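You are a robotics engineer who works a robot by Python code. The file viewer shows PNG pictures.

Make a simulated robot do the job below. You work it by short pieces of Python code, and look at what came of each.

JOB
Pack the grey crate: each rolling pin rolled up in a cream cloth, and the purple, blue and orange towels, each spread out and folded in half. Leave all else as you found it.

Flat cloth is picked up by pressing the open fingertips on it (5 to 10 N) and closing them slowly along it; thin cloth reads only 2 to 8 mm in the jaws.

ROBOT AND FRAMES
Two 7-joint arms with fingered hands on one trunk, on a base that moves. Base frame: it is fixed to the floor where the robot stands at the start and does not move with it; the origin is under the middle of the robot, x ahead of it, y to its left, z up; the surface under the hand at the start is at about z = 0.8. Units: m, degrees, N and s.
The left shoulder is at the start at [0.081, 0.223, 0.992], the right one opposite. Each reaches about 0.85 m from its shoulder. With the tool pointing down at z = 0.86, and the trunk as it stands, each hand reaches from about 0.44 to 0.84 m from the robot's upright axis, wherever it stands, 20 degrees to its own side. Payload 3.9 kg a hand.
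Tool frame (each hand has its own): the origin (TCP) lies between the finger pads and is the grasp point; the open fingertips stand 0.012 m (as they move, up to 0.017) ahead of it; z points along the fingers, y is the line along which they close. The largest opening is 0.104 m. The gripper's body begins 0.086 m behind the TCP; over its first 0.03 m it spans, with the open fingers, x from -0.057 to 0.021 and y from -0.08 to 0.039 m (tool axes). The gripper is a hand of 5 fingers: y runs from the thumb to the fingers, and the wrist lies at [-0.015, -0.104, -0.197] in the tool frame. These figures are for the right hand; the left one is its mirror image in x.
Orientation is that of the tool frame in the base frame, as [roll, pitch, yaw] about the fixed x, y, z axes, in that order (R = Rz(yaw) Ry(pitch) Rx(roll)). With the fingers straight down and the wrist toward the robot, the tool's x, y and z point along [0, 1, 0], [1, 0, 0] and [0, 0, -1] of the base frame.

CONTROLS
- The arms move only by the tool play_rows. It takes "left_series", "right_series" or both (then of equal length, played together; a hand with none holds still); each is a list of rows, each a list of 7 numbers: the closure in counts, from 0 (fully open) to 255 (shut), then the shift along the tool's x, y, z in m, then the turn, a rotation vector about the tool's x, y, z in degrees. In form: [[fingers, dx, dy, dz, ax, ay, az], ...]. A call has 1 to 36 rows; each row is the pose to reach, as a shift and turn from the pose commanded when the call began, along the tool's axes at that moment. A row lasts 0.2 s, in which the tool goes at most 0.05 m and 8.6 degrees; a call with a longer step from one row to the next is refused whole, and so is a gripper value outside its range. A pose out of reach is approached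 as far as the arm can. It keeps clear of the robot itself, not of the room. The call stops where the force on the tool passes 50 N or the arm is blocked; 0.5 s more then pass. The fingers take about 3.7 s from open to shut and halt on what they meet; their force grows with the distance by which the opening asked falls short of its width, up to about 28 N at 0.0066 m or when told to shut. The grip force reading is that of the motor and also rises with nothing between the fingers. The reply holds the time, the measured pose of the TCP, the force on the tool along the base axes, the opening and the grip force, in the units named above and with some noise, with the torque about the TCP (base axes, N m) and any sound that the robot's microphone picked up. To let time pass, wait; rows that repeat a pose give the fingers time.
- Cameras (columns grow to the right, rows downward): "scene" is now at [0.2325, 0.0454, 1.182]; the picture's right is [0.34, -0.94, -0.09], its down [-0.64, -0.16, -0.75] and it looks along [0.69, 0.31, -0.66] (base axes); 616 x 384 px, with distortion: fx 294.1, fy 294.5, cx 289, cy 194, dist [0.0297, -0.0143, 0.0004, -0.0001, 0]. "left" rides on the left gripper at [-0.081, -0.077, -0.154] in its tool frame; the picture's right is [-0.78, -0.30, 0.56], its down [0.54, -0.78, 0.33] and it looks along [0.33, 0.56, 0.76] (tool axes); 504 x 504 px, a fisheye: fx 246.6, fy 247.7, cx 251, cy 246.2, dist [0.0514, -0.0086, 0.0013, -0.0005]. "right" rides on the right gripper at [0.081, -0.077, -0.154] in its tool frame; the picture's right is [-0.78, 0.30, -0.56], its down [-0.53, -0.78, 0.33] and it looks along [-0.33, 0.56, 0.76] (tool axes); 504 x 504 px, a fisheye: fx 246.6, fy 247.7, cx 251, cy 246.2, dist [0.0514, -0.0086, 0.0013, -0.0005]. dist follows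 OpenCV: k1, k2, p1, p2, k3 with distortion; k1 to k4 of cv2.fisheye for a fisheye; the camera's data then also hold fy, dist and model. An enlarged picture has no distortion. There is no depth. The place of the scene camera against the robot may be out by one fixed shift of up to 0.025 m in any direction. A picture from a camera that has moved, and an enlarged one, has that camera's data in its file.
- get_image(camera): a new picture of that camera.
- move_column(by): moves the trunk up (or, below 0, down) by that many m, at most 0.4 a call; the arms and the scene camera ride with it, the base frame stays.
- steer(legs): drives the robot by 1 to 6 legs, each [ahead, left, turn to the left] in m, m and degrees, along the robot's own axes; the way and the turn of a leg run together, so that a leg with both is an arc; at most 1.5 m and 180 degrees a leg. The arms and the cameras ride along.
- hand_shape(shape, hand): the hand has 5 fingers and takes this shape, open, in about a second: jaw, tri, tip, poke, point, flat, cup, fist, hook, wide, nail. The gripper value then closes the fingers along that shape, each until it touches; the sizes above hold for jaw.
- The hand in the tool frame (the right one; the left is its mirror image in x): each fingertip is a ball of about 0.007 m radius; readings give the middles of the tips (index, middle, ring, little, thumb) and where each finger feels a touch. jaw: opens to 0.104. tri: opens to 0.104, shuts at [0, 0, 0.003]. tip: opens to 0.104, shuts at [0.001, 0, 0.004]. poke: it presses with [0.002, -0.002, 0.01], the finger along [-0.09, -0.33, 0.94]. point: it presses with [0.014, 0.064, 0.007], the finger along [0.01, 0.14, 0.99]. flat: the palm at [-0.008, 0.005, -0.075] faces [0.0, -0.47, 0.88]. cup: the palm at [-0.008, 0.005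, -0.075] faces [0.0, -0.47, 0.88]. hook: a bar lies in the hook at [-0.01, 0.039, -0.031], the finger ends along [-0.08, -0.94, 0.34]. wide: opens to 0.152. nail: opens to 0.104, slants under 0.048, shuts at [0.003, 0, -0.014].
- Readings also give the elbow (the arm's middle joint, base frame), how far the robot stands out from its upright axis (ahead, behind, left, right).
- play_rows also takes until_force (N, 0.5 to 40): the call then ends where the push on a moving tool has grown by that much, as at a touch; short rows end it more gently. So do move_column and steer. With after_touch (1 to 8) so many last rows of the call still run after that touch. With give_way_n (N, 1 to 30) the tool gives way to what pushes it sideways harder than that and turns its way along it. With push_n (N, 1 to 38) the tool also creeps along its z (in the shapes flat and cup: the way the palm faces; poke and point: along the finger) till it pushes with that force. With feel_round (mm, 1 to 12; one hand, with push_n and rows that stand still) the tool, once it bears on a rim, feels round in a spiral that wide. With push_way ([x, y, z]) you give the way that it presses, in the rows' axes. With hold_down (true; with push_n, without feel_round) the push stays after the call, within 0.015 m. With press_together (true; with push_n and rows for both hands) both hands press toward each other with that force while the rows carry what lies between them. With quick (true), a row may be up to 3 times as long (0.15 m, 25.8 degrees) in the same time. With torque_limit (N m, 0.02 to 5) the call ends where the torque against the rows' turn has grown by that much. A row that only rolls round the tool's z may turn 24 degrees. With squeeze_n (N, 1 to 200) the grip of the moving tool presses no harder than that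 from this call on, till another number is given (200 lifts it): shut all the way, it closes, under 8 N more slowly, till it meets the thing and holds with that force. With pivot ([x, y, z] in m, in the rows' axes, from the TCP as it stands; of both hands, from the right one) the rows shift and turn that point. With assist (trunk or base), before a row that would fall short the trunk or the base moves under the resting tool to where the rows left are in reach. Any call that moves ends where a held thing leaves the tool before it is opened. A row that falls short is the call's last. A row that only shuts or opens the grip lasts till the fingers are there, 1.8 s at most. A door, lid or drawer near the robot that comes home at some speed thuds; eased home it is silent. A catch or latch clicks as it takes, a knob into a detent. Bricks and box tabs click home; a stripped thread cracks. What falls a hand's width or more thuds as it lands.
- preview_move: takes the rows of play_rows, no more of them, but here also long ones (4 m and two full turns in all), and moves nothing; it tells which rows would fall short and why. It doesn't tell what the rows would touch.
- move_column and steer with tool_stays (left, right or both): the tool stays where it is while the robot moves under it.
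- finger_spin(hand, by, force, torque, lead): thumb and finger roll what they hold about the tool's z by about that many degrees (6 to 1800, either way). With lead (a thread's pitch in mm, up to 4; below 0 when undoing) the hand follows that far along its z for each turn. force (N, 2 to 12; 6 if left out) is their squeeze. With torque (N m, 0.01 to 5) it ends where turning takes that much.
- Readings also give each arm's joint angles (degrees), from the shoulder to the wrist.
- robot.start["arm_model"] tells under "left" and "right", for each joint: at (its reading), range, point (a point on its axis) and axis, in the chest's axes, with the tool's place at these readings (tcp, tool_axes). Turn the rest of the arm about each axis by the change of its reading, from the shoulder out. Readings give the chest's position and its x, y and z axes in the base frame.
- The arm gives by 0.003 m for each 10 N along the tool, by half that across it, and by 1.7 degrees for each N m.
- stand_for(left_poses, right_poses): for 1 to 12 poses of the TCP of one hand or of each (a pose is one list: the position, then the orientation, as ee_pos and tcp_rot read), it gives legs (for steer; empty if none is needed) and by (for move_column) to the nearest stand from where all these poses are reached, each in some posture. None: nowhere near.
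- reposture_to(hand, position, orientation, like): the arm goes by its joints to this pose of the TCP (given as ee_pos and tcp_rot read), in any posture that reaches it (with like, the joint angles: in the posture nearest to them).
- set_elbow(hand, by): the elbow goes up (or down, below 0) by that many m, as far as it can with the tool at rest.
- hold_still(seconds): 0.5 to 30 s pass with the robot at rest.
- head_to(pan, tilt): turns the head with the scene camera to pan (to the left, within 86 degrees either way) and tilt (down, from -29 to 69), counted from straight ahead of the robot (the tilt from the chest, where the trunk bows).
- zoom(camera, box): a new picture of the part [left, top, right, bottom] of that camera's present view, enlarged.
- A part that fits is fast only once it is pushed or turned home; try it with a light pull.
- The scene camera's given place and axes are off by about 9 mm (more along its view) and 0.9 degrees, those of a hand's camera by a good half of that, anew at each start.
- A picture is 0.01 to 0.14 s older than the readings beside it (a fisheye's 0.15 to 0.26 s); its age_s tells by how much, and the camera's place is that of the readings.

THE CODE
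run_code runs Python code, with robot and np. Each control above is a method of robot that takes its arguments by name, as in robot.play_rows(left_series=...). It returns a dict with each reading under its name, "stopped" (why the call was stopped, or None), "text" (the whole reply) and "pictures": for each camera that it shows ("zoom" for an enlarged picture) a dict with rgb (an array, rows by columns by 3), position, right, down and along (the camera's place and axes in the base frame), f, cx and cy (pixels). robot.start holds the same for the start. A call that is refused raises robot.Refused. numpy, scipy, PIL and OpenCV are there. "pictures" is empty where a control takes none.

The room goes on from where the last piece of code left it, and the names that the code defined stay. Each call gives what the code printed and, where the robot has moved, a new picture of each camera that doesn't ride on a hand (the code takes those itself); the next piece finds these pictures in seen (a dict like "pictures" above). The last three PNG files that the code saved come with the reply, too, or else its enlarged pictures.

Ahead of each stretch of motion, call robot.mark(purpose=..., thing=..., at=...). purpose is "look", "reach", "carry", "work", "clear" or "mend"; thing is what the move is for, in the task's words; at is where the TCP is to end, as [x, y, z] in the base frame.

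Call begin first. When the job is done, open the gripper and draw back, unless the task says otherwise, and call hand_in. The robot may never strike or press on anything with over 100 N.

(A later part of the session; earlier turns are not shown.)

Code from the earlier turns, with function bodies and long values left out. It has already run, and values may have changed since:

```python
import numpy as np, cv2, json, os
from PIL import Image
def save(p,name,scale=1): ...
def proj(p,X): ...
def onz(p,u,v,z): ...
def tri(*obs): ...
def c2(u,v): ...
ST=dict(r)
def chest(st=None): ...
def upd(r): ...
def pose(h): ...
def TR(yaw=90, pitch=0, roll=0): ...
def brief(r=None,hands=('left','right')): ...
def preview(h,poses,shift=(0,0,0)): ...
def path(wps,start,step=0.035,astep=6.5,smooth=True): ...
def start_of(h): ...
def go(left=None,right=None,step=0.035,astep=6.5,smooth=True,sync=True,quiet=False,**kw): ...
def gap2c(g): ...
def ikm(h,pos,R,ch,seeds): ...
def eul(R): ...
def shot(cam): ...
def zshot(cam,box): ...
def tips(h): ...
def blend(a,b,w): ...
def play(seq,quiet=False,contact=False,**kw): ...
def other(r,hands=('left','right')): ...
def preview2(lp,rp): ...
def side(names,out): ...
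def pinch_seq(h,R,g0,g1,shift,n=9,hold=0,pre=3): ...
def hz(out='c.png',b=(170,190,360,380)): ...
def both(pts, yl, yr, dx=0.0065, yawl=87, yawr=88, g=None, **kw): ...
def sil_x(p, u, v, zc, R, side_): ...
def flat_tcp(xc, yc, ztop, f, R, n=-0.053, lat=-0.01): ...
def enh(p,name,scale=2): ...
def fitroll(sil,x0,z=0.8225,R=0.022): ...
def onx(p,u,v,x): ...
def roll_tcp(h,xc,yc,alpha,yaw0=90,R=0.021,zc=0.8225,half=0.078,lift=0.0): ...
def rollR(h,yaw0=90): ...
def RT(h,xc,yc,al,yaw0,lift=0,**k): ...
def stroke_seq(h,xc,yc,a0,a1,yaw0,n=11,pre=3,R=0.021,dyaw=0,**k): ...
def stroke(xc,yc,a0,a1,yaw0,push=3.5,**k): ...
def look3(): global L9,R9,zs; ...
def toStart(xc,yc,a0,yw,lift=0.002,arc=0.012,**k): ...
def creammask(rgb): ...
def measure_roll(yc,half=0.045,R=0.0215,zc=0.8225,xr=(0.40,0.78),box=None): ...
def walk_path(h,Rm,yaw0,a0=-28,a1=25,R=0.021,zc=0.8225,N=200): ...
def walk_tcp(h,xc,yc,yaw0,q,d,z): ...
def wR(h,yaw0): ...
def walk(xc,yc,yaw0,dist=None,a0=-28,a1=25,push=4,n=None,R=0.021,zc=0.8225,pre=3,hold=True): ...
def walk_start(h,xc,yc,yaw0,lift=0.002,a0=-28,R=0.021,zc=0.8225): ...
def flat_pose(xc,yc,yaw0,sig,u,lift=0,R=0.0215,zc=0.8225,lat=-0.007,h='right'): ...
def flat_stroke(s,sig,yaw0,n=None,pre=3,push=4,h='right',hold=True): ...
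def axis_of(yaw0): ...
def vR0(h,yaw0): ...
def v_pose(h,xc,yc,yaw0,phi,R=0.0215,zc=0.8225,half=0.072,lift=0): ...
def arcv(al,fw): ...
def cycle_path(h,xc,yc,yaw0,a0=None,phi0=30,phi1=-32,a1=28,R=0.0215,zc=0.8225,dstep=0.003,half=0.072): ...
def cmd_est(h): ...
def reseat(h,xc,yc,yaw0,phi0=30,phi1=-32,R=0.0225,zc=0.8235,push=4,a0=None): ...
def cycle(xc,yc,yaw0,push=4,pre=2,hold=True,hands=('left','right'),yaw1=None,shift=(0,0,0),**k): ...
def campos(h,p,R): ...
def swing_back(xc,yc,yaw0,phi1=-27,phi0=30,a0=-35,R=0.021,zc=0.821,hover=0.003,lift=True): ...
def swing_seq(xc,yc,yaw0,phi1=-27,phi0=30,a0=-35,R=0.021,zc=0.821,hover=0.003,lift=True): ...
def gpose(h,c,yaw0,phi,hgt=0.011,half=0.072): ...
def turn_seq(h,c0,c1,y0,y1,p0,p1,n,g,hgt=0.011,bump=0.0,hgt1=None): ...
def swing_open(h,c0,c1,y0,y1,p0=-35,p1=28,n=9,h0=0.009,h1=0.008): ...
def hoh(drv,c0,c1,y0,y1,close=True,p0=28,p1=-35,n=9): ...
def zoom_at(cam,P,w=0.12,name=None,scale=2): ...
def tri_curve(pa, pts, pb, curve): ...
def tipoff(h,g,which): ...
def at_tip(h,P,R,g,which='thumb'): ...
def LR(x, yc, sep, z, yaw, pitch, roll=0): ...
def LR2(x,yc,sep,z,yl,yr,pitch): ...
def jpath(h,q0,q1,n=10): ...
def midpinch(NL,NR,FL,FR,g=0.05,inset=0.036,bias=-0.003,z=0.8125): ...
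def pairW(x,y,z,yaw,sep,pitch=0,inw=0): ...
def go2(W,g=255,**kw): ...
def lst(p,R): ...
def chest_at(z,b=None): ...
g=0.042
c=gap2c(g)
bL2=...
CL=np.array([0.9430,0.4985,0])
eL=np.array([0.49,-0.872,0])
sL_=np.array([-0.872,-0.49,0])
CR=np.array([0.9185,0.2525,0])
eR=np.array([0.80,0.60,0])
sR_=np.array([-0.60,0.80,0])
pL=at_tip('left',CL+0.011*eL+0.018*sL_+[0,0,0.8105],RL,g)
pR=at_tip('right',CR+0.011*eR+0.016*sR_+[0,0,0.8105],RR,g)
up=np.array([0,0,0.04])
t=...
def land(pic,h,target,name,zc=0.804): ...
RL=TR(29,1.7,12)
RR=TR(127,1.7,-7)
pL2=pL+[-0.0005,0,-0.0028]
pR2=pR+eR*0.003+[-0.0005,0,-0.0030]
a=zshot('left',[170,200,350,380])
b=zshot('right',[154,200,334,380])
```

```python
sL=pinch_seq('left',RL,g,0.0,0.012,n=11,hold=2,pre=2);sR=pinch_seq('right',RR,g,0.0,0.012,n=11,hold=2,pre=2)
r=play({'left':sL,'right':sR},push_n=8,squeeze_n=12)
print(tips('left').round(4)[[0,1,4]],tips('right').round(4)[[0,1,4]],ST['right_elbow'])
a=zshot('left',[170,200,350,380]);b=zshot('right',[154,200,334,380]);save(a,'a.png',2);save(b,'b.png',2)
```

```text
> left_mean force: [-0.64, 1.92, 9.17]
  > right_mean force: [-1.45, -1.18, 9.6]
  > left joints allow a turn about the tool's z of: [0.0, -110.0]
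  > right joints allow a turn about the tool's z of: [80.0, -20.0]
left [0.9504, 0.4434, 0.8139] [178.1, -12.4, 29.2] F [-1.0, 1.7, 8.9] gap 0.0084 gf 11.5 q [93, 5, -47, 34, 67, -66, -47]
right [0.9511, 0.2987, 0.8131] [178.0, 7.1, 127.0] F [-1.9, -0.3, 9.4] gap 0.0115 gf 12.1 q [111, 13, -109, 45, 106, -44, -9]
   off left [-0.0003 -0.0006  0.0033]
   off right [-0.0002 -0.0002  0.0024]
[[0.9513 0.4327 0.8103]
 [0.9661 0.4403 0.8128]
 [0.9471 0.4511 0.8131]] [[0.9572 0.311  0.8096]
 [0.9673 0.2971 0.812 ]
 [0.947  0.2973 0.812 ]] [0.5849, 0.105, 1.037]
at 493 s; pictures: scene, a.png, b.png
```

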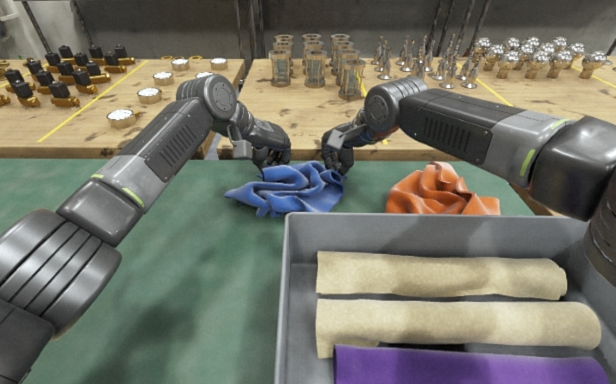

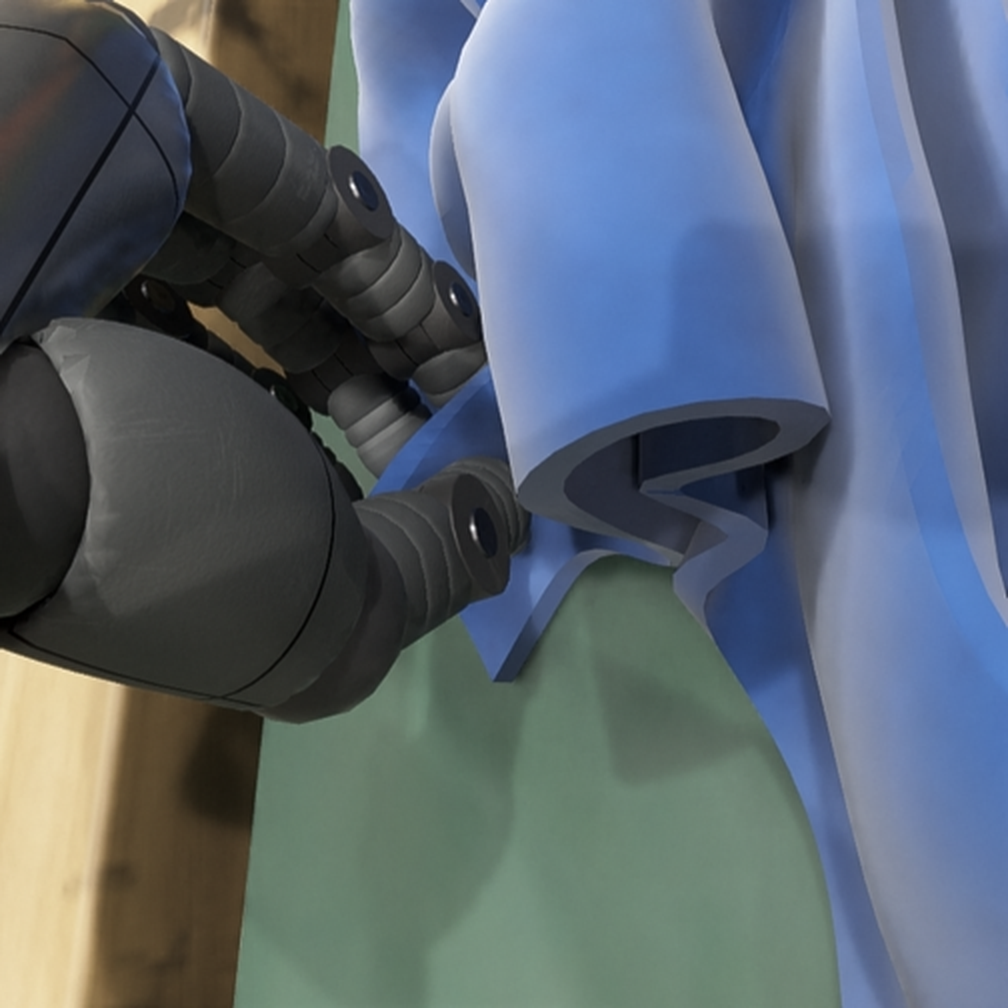

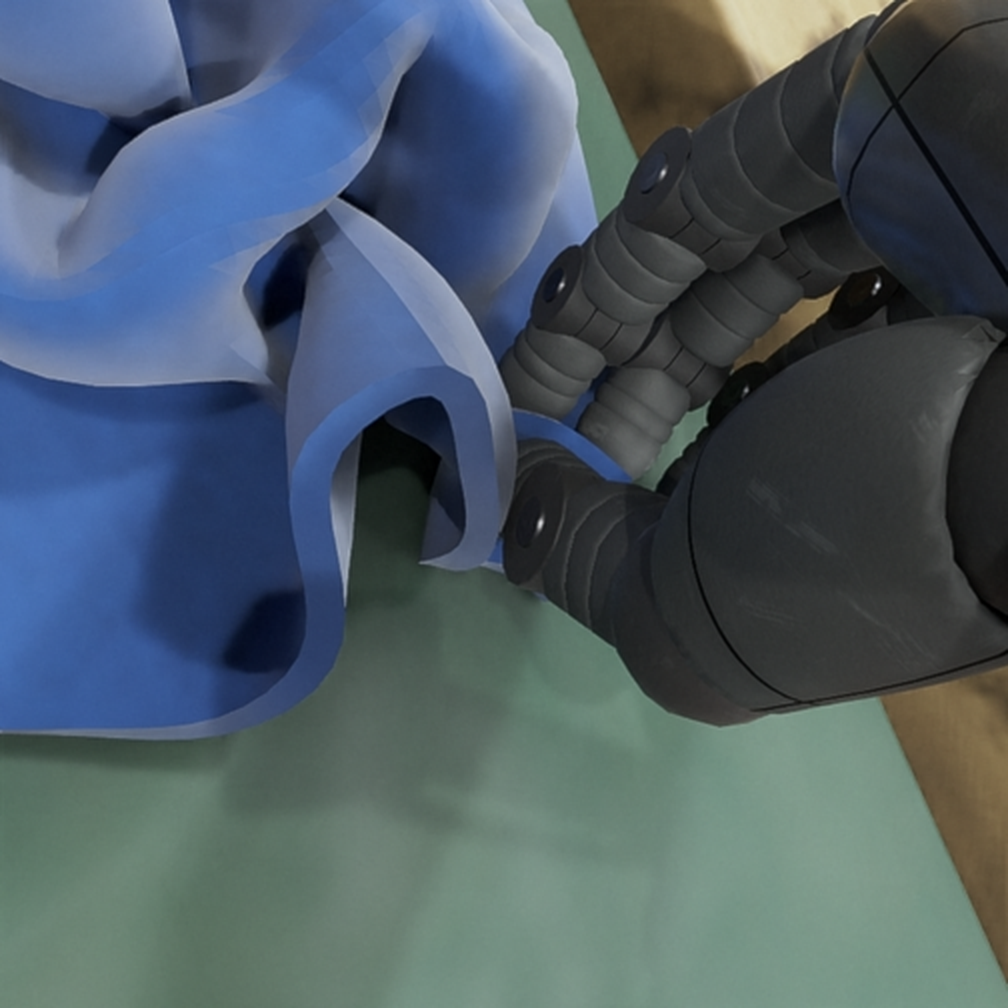

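```python
robot.mark(purpose='work',thing='blue towel',at=[0.90,0.38,1.14])
l0=pose('left')[0];r0=pose('right')[0]
def LRr(x,yc,sep,z,inw,roll,pitch=0):
    return (np.array([x,yc+sep/2,z]),TR(90-inw,pitch,roll)),(np.array([x,yc-sep/2,z]),TR(90+inw,pitch,-roll))
w=LRr(0.915,0.378,0.160,0.94,60,22)
print(preview2([(l0+[-0.003,0,0.03],RL),w[0]],[(r0+[-0.003,0,0.03],RR),w[1]]).split('left fingertips')[0])
r=go(left=[(l0+[-0.003,0.001,0.028],RL,255,3),(*w[0],255,6)],right=[(r0+[-0.003,0,0.028],RR,255,3),(*w[1],255,6)])
print(ST['right_elbow'])
L9=shot('left');R9=shot('right');save(L9,'l.png',2);save(R9,'r.png',2);zs=zshot('scene',[200,80,420,230]);save(zs,'s.png',2)
```

```text
every row is in reach

  > left joints allow a turn about the tool's z of: [30.0, -130.0]
  > right joints allow a turn about the tool's z of: [130.0, -30.0]
left [0.9162, 0.4591, 0.9338] [-179.7, -21.8, 30.0] F [0.1, 0.1, -0.3] gap 0.0076 gf 12.1 q [98, 13, -49, 59, 60, -78, -31]
right [0.9155, 0.2986, 0.935] [-179.8, 21.9, 150.2] F [0.9, 0.4, 0.5] gap 0.0076 gf 12.3 q [123, 20, -103, 60, 104, -52, -27]
   off left [ 0.0012  0.0011 -0.0062]
   off right [ 0.0005  0.0006 -0.005 ]
[0.561, 0.063, 1.103]
at 496 s; pictures: scene, l.png, r.png, s.png
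```

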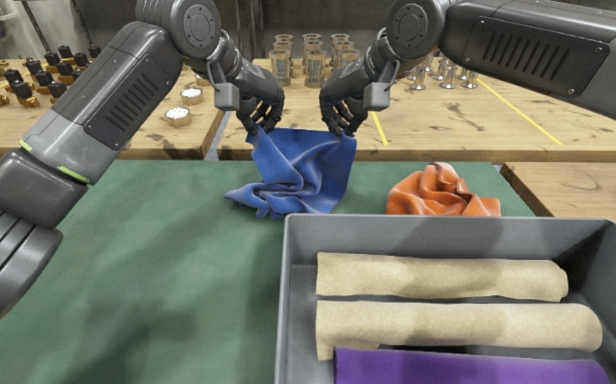

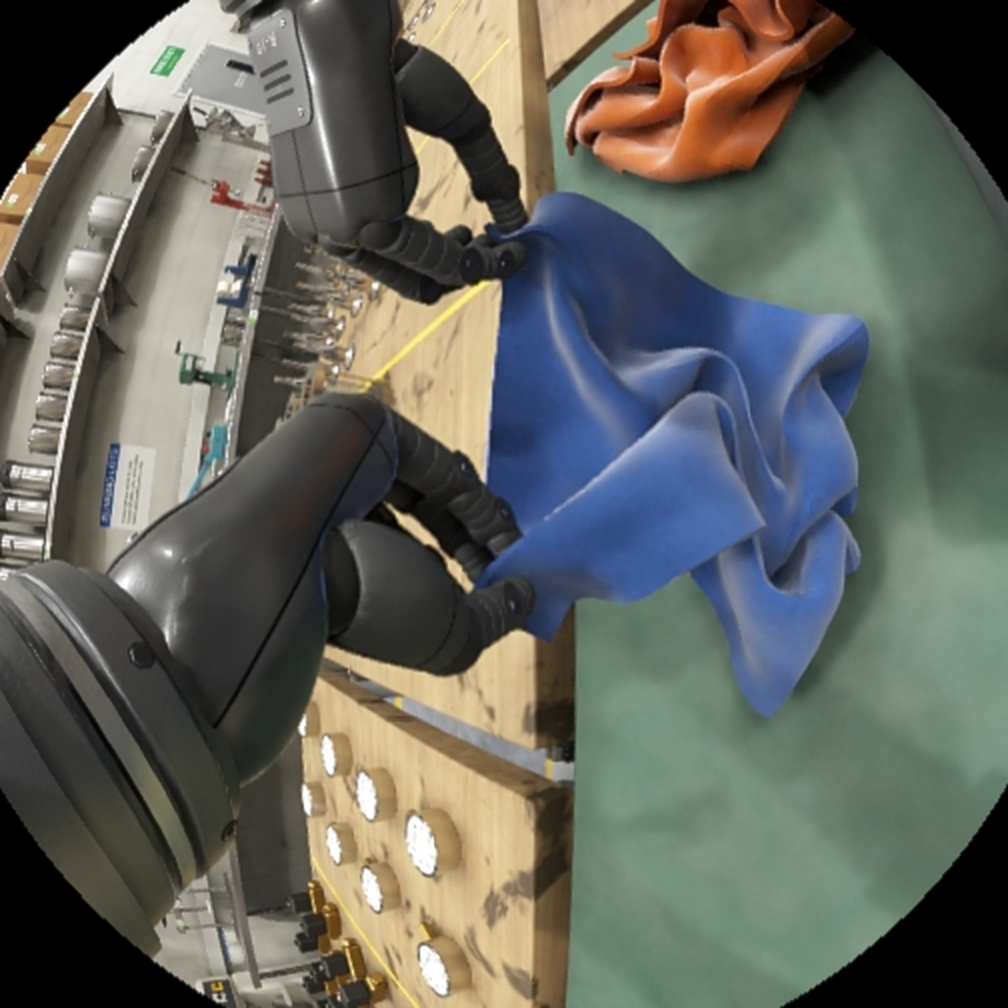

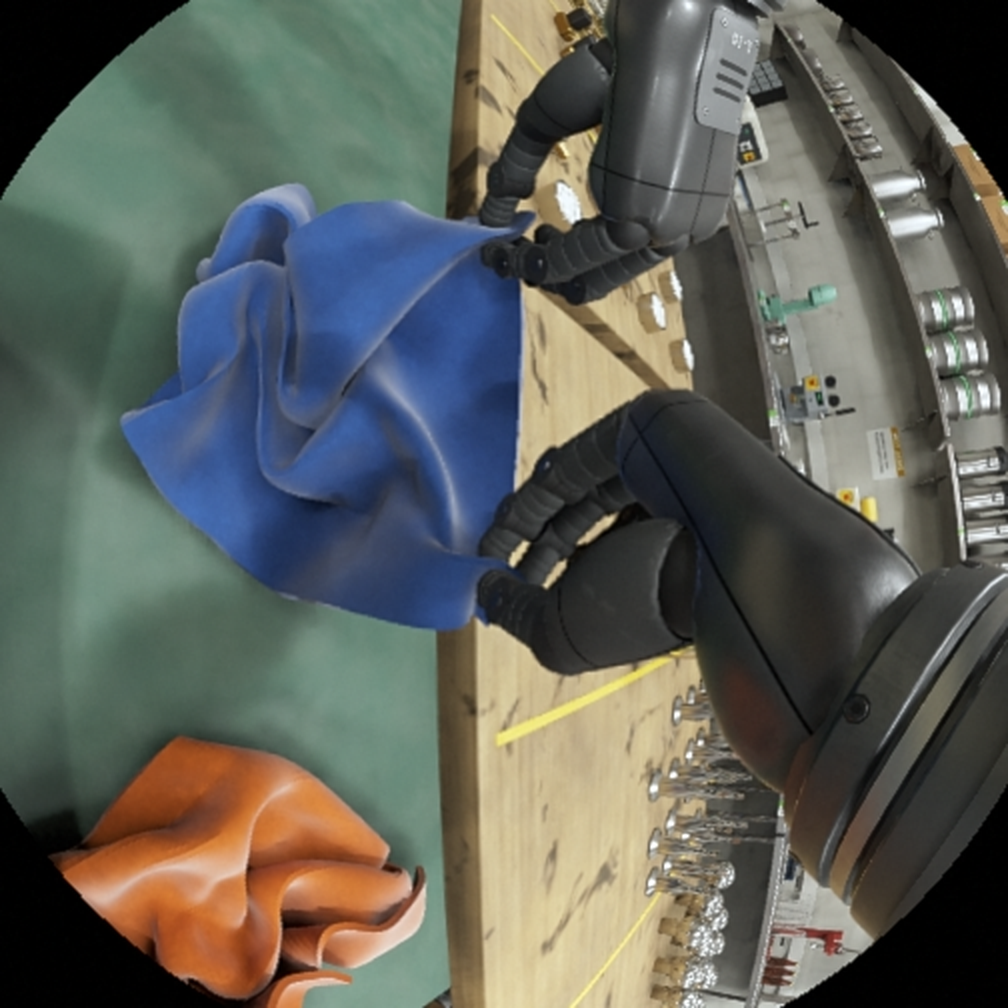

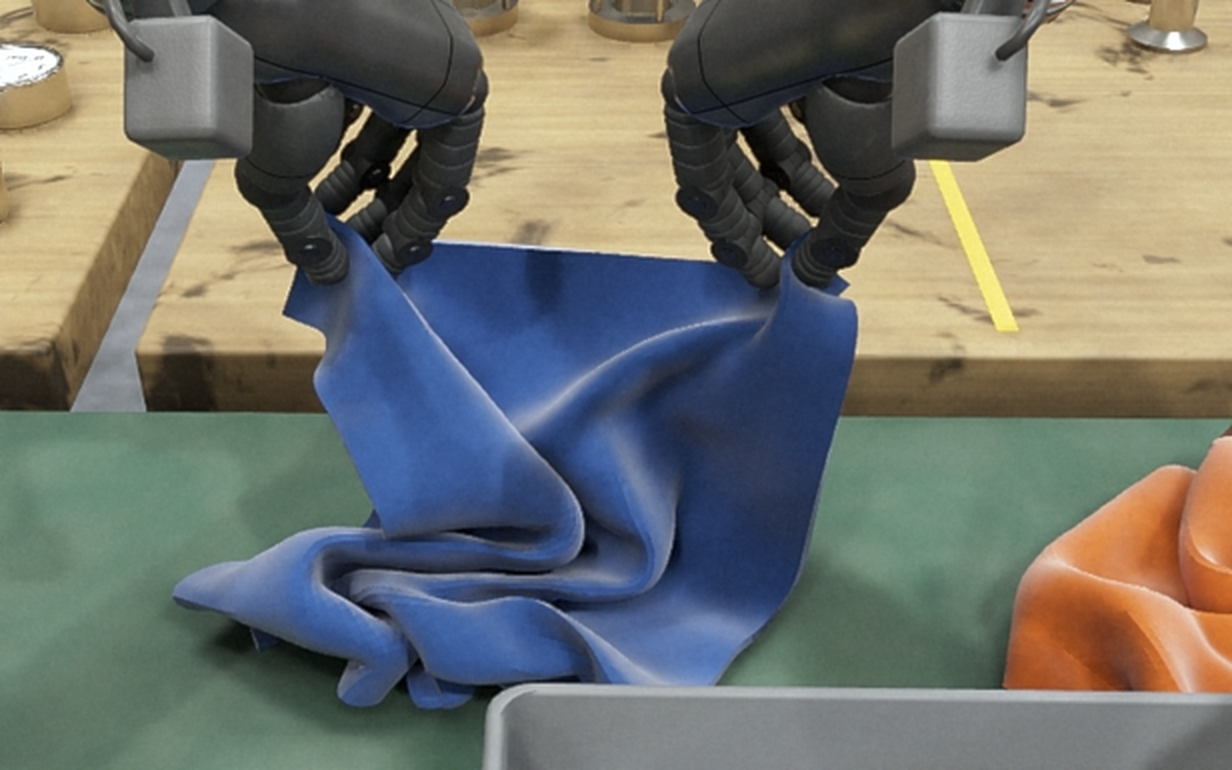

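```python
r=go2([(LRr(0.87,0.385,0.163,1.01,60,25),4)])
r=other(robot.move_column(by=0.18));brief(r);print(ST['chest position'],ST['right_elbow'])
upd(robot.head_to(pan=3,tilt=45))
L9=shot('left');R9=shot('right');save(L9,'l.png',2);save(R9,'r.png',2);zs=zshot('scene',[170,10,450,200]);save(zs,'s.png',2)
```

```text
> left joints allow a turn about the tool's z of: [50.0, -130.0]
  > right joints allow a turn about the tool's z of: [130.0, -50.0]
left [0.8703, 0.4668, 1.0091] [-179.9, -24.9, 30.0] F [0.3, 0.2, -0.1] gap 0.0076 gf 11.5 q [103, 17, -48, 71, 62, -86, -25]
right [0.8695, 0.3037, 1.0089] [180.0, 25.1, 150.1] F [0.7, 0.5, 0.6] gap 0.0076 gf 12.4 q [133, 24, -104, 72, 103, -55, -19]
left [0.8707, 0.4663, 1.1879] [180.0, -25.2, 30.0] F [0.1, 0.3, -0.5] gap 0.0076 gf 11.9 q [90, 7, -37, 51, 50, -83, -39]
right [0.8702, 0.3034, 1.1875] [-179.8, 25.2, 150.1] F [0.4, 0.5, 0.5] gap 0.0076 gf 11.9 q [97, 12, -59, 52, 68, -75, -33]
[0.1661, 0.3787, 1.198] [0.525, 0.104, 1.238]
at 504 s; pictures: scene, l.png, r.png, s.png
```

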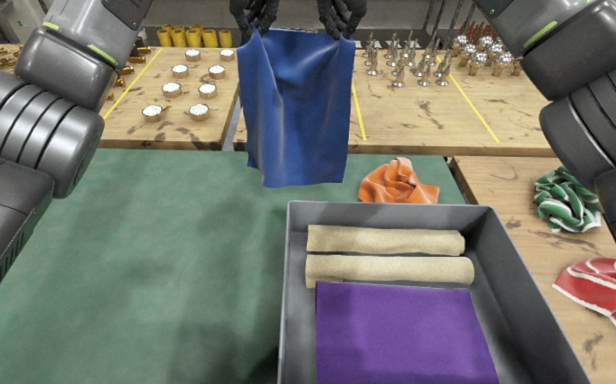

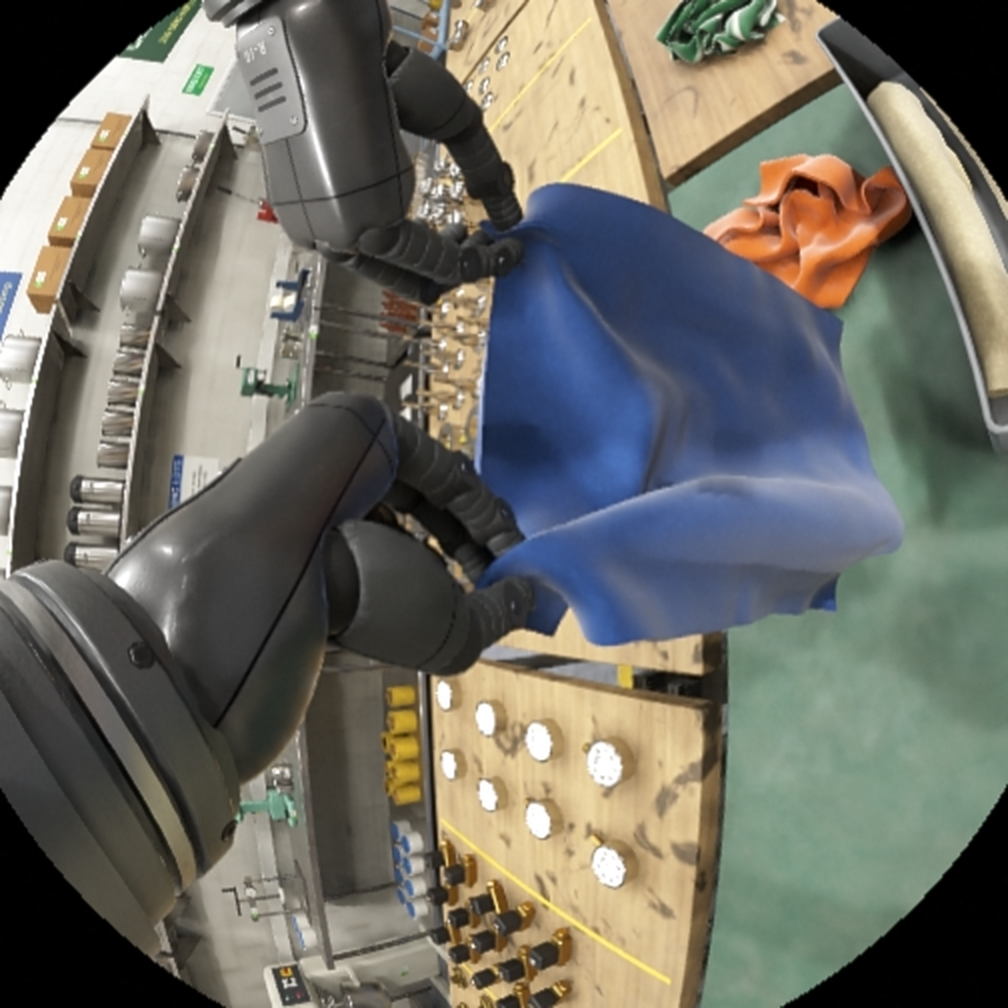

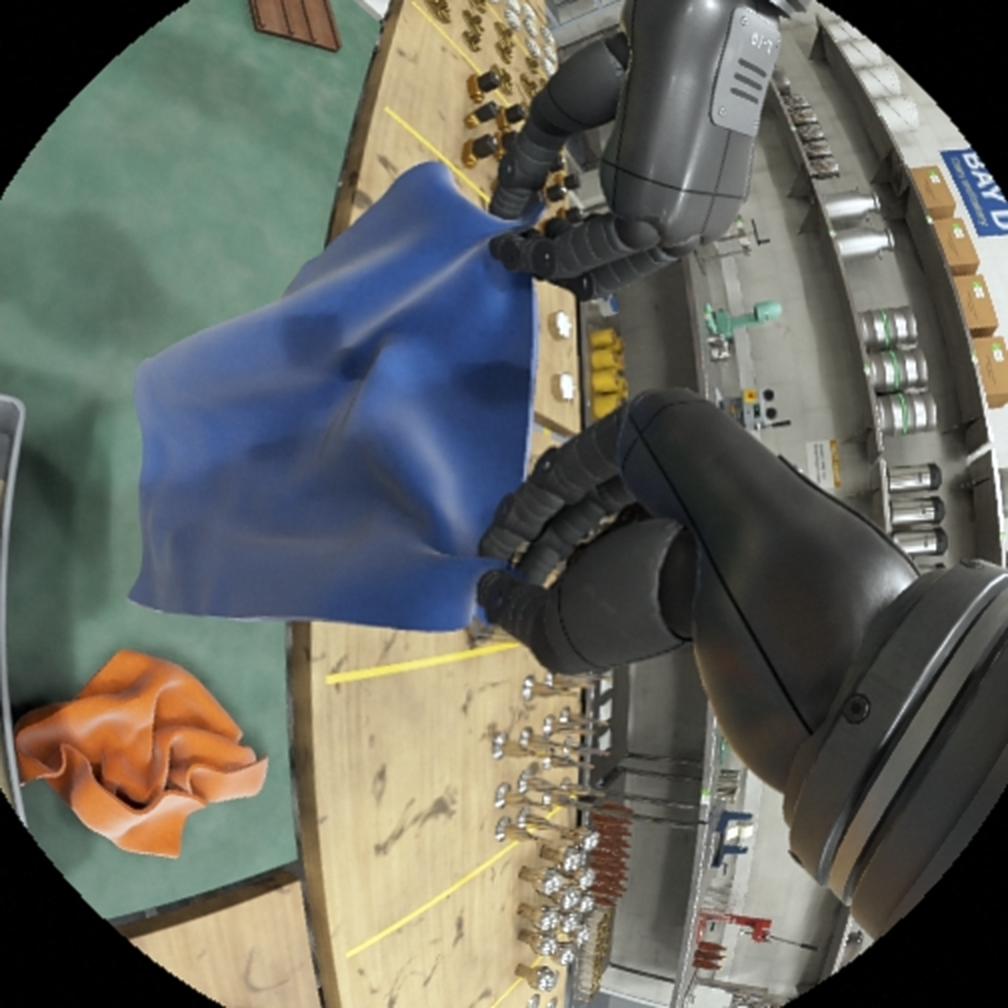

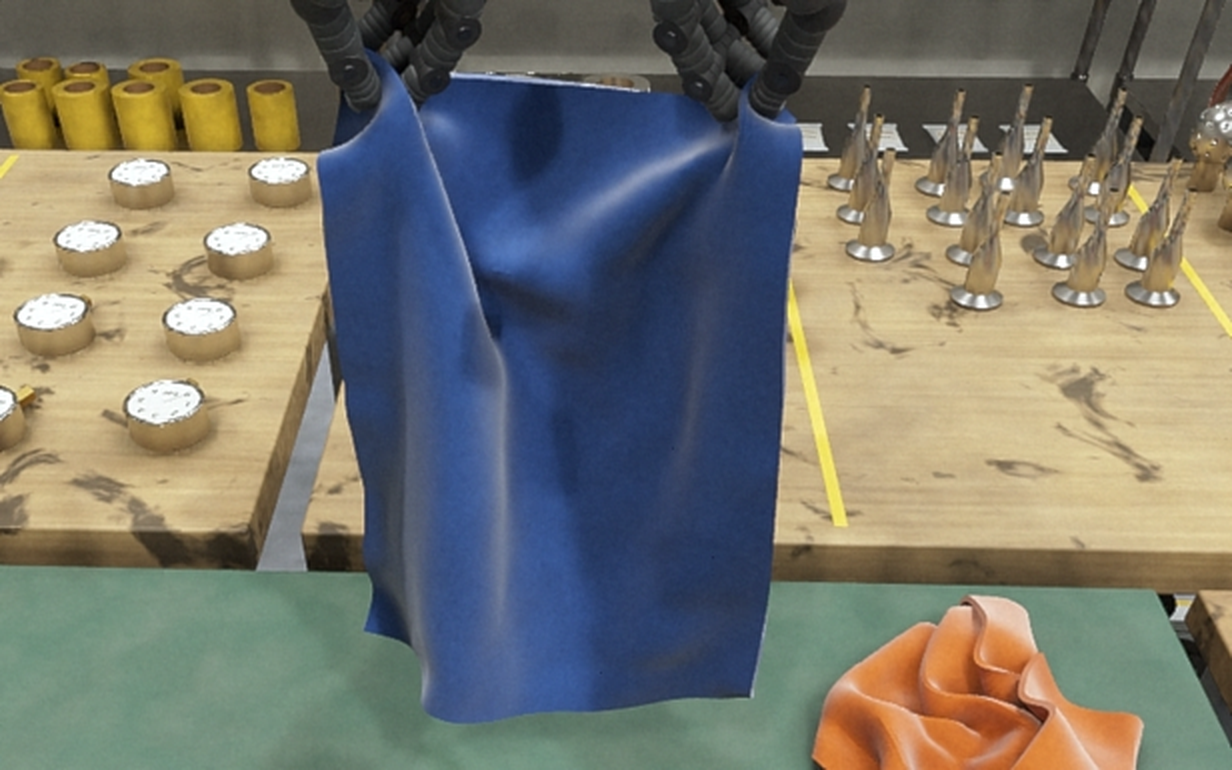

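```python
print(tri((zs,*c2(752,696)),(L9,*c2(842,318)),(R9,*c2(130,598))),tri((zs,*c2(365,630)),(L9,*c2(836,610))),tri((zs,*c2(450,722)),(L9,*c2(902,535))))
b=ST['robot x, y, heading'];yc=0.385
for xn,ro,xf,rf in ((0.36,10,0.72,30),(0.34,5,0.73,38),(0.38,15,0.71,25)):
    W=[LRr(b[0]+0.52,yc,0.163,1.19,60,20),LRr(b[0]+xn,yc,0.163,1.18,60,ro),LRr(b[0]+xn+0.12,yc,0.163,1.10,60,ro+5),LRr(b[0]+xf-0.12,yc,0.163,0.95,60,rf-5),LRr(b[0]+xf,yc,0.163,0.825,60,rf)]
    print(xn,ro,xf,rf,preview2([w[0] for w in W],[w[1] for w in W]).split('left fingertips')[0])
```

```text
(array([0.8188, 0.269 , 0.8803]), [0.0031, 0.0047, 0.0055]) (array([0.8574, 0.502 , 0.8843]), [0.0, 0.0]) (array([0.8037, 0.4468, 0.8613]), [0.0006, 0.0006])
0.36 10 0.72 30 every row is in reach

0.34 5 0.73 38 every row is in reach

0.38 15 0.71 25 every row is in reach
at 505 s; pictures: scene
```

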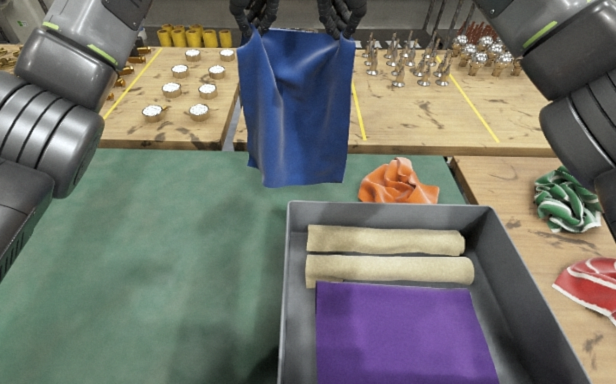

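```python
robot.mark(purpose='carry',thing='blue towel',at=[0.47,0.69,1.16])
r=other(robot.steer(legs=[[-0.072,0.305,0]]));print(ST['robot x, y, heading'],pose('left')[0],pose('right')[0])
upd(robot.head_to(pan=3,tilt=52))
yc=float((pose('left')[0][1]+pose('right')[0][1])/2);b=ST['robot x, y, heading']
r=go2([(LRr(0.62,yc,0.164,1.18,60,17),6),(LRr(b[0]+0.36,yc,0.164,1.165,60,8),7)])
ZB=[150,60,470,290]
look3()
```

```text
[0.1121, 0.6853, 0.4] [0.7959 0.7732 1.189 ] [0.7952 0.6105 1.1891]
  > left joints allow a turn about the tool's z of: [180.0, -190.0]
  > right joints allow a turn about the tool's z of: [190.0, -180.0]
left [0.4712, 0.7726, 1.164] [179.9, -8.1, 30.1] F [0.3, 0.1, -0.3] gap 0.0078 gf 12.1 q [82, 36, -42, 125, 85, -98, 19]
right [0.4714, 0.6081, 1.1649] [179.9, 8.2, 149.7] F [0.6, 0.1, 0.3] gap 0.0076 gf 11.8 q [87, 37, -48, 125, 86, -94, 22]
at 513 s; pictures: scene, s.png, l.png, r.png
```

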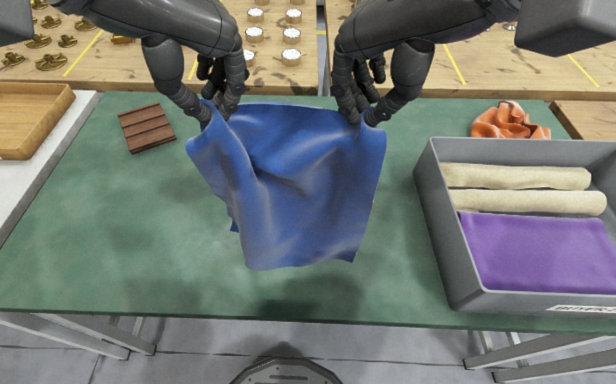

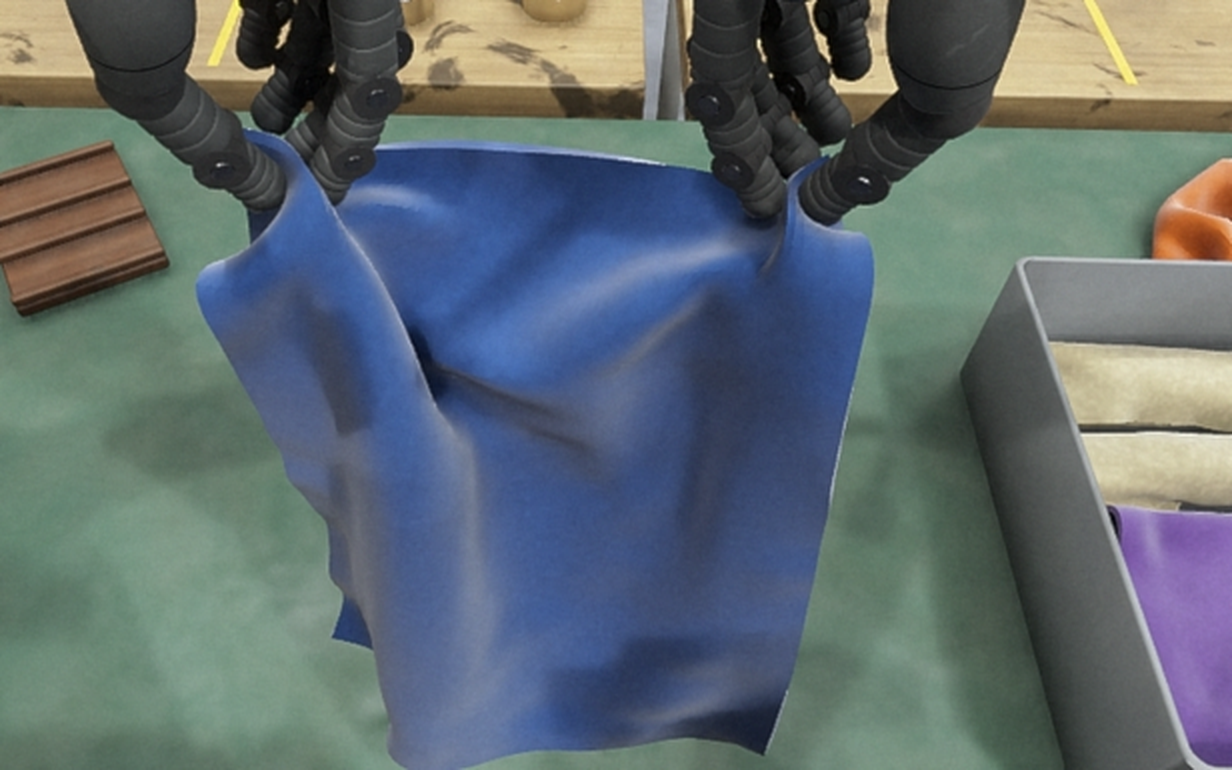

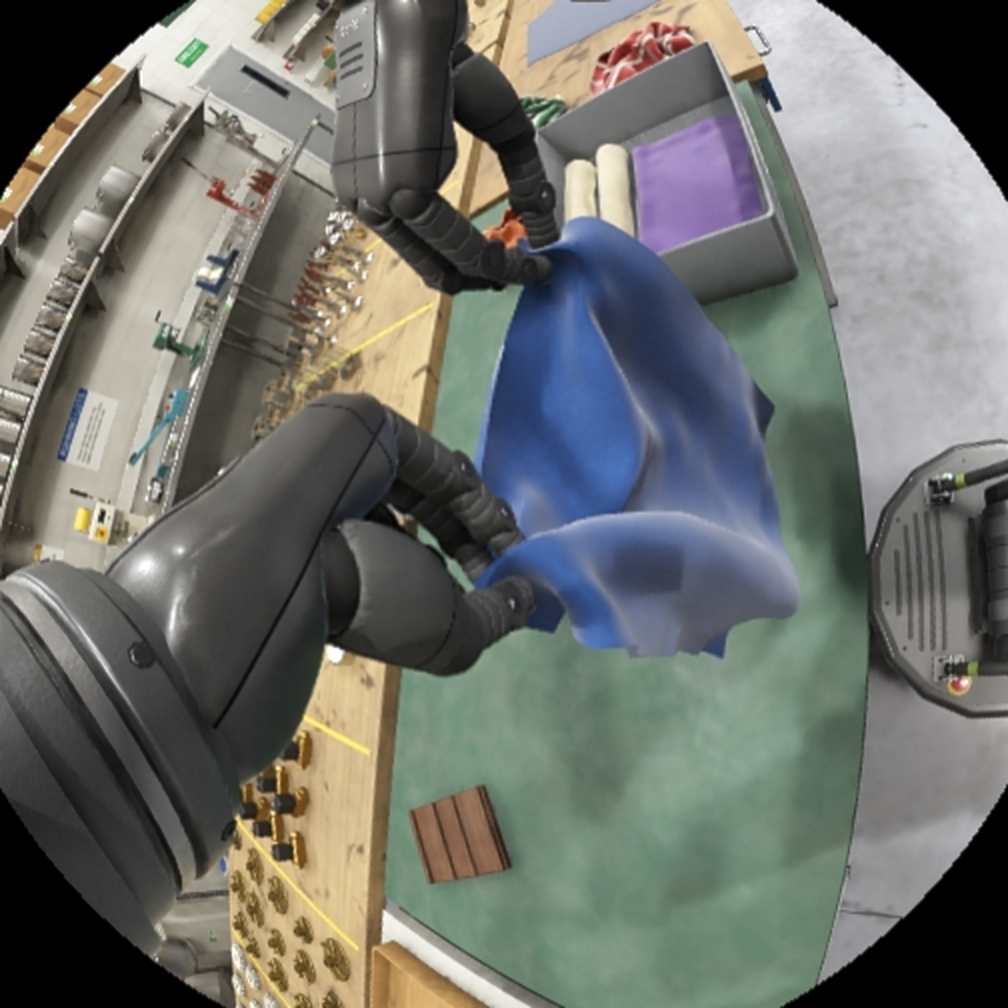

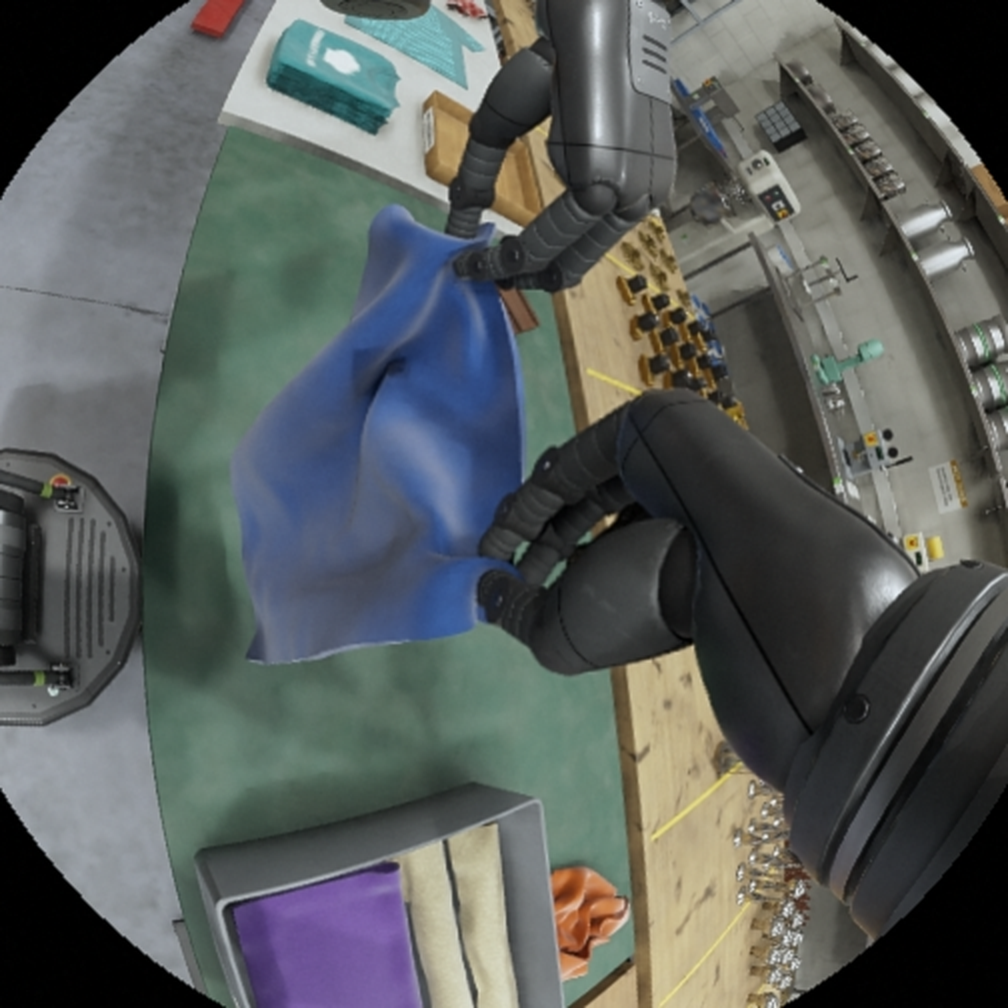

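```python
robot.mark(purpose='work',thing='blue towel',at=[0.84,0.69,0.825])
r=go2([(LRr(0.49,yc,0.166,1.122,62,10),3),(LRr(0.55,yc,0.167,1.095,63,14),4),(LRr(0.61,yc,0.168,1.06,64,18),4)])
look3()
```

```text
> left joints allow a turn about the tool's z of: [170.0, -80.0]
  > right joints allow a turn about the tool's z of: [160.0, -170.0]
left [0.6103, 0.7748, 1.0602] [-179.8, -18.1, 26.1] F [0.4, 0.2, -0.1] gap 0.0078 gf 11.7 q [71, 34, -52, 108, 65, -81, -8]
right [0.61, 0.6076, 1.0593] [180.0, 17.9, 154.2] F [0.5, 0.3, 0.7] gap 0.0076 gf 12.4 q [74, 35, -58, 108, 66, -78, -4]
at 516 s; pictures: scene, s.png, l.png, r.png
```

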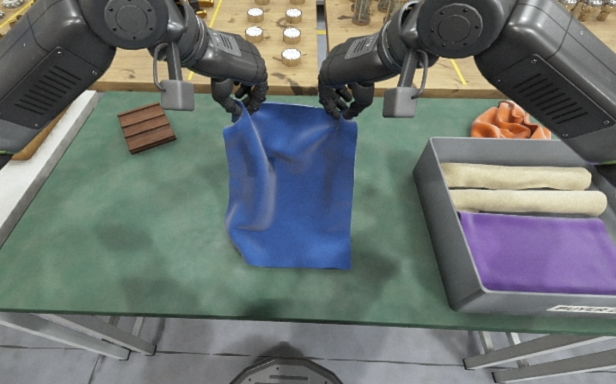

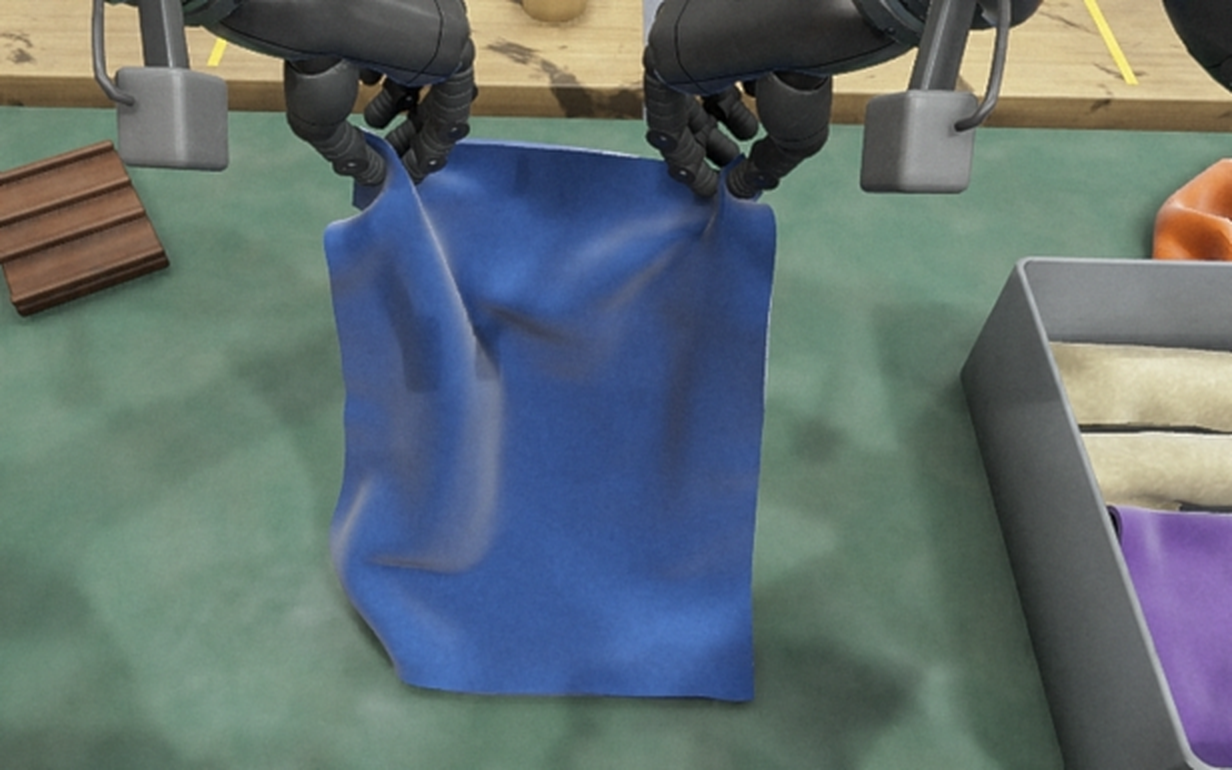

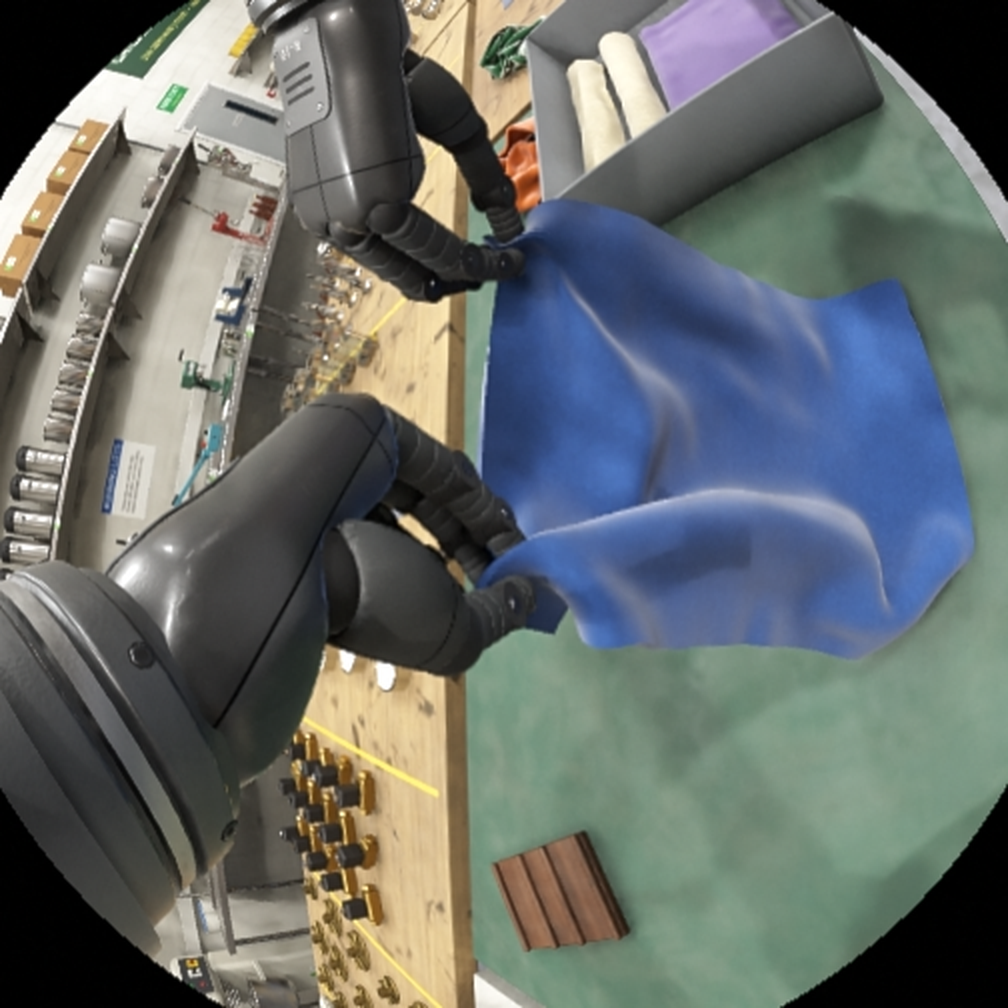

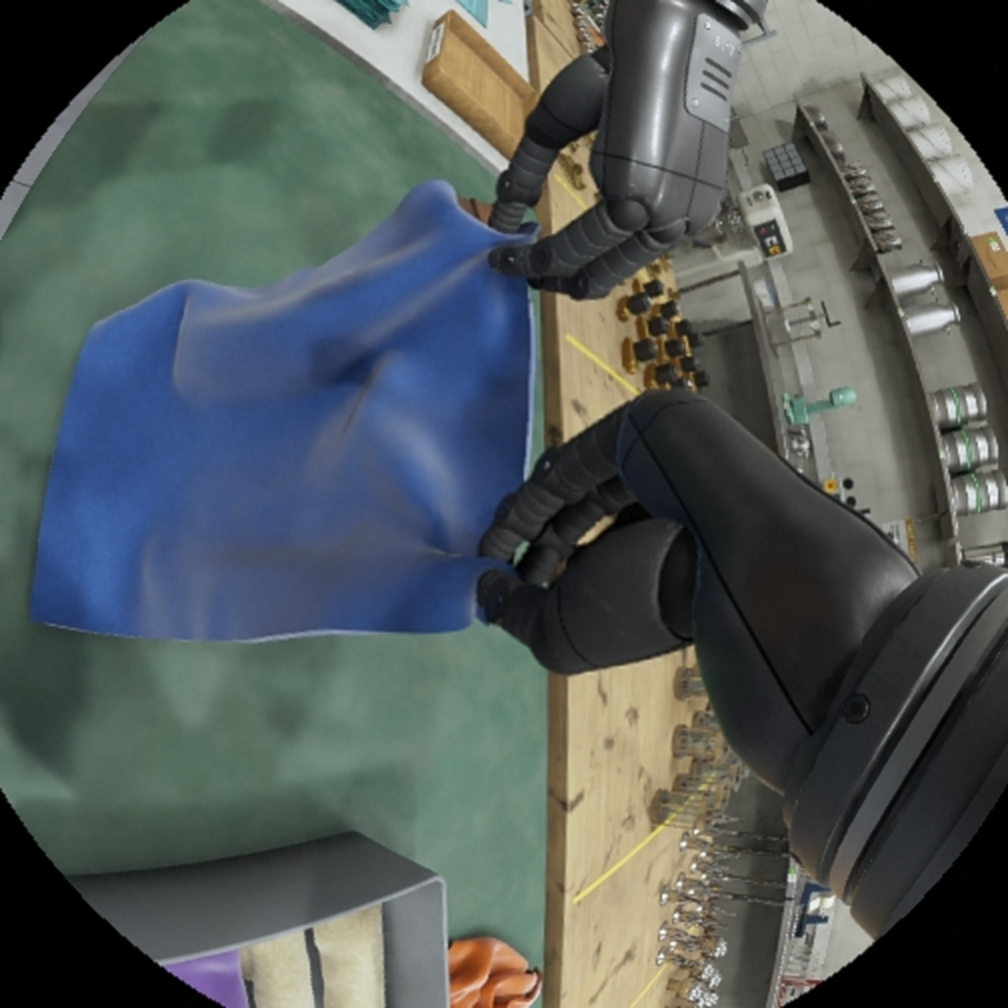

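```python
r=go2([(LRr(0.615,yc-0.015,0.169,1.10,64,18),3),(LRr(0.655,yc-0.045,0.169,1.095,64,20),4)])
look3()
```

```text
> left joints allow a turn about the tool's z of: [150.0, -180.0]
  > right joints allow a turn about the tool's z of: [90.0, -150.0]
left [0.6548, 0.7291, 1.0952] [-180.0, -20.1, 25.8] F [0.3, 0.3, -0.1] gap 0.0078 gf 12.2 q [78, 24, -54, 95, 63, -82, -10]
right [0.6549, 0.5609, 1.0955] [179.8, 20.0, 154.1] F [0.5, 0.4, 0.3] gap 0.0076 gf 11.8 q [78, 37, -54, 99, 71, -78, -16]
at 519 s; pictures: scene, s.png, l.png, r.png
```

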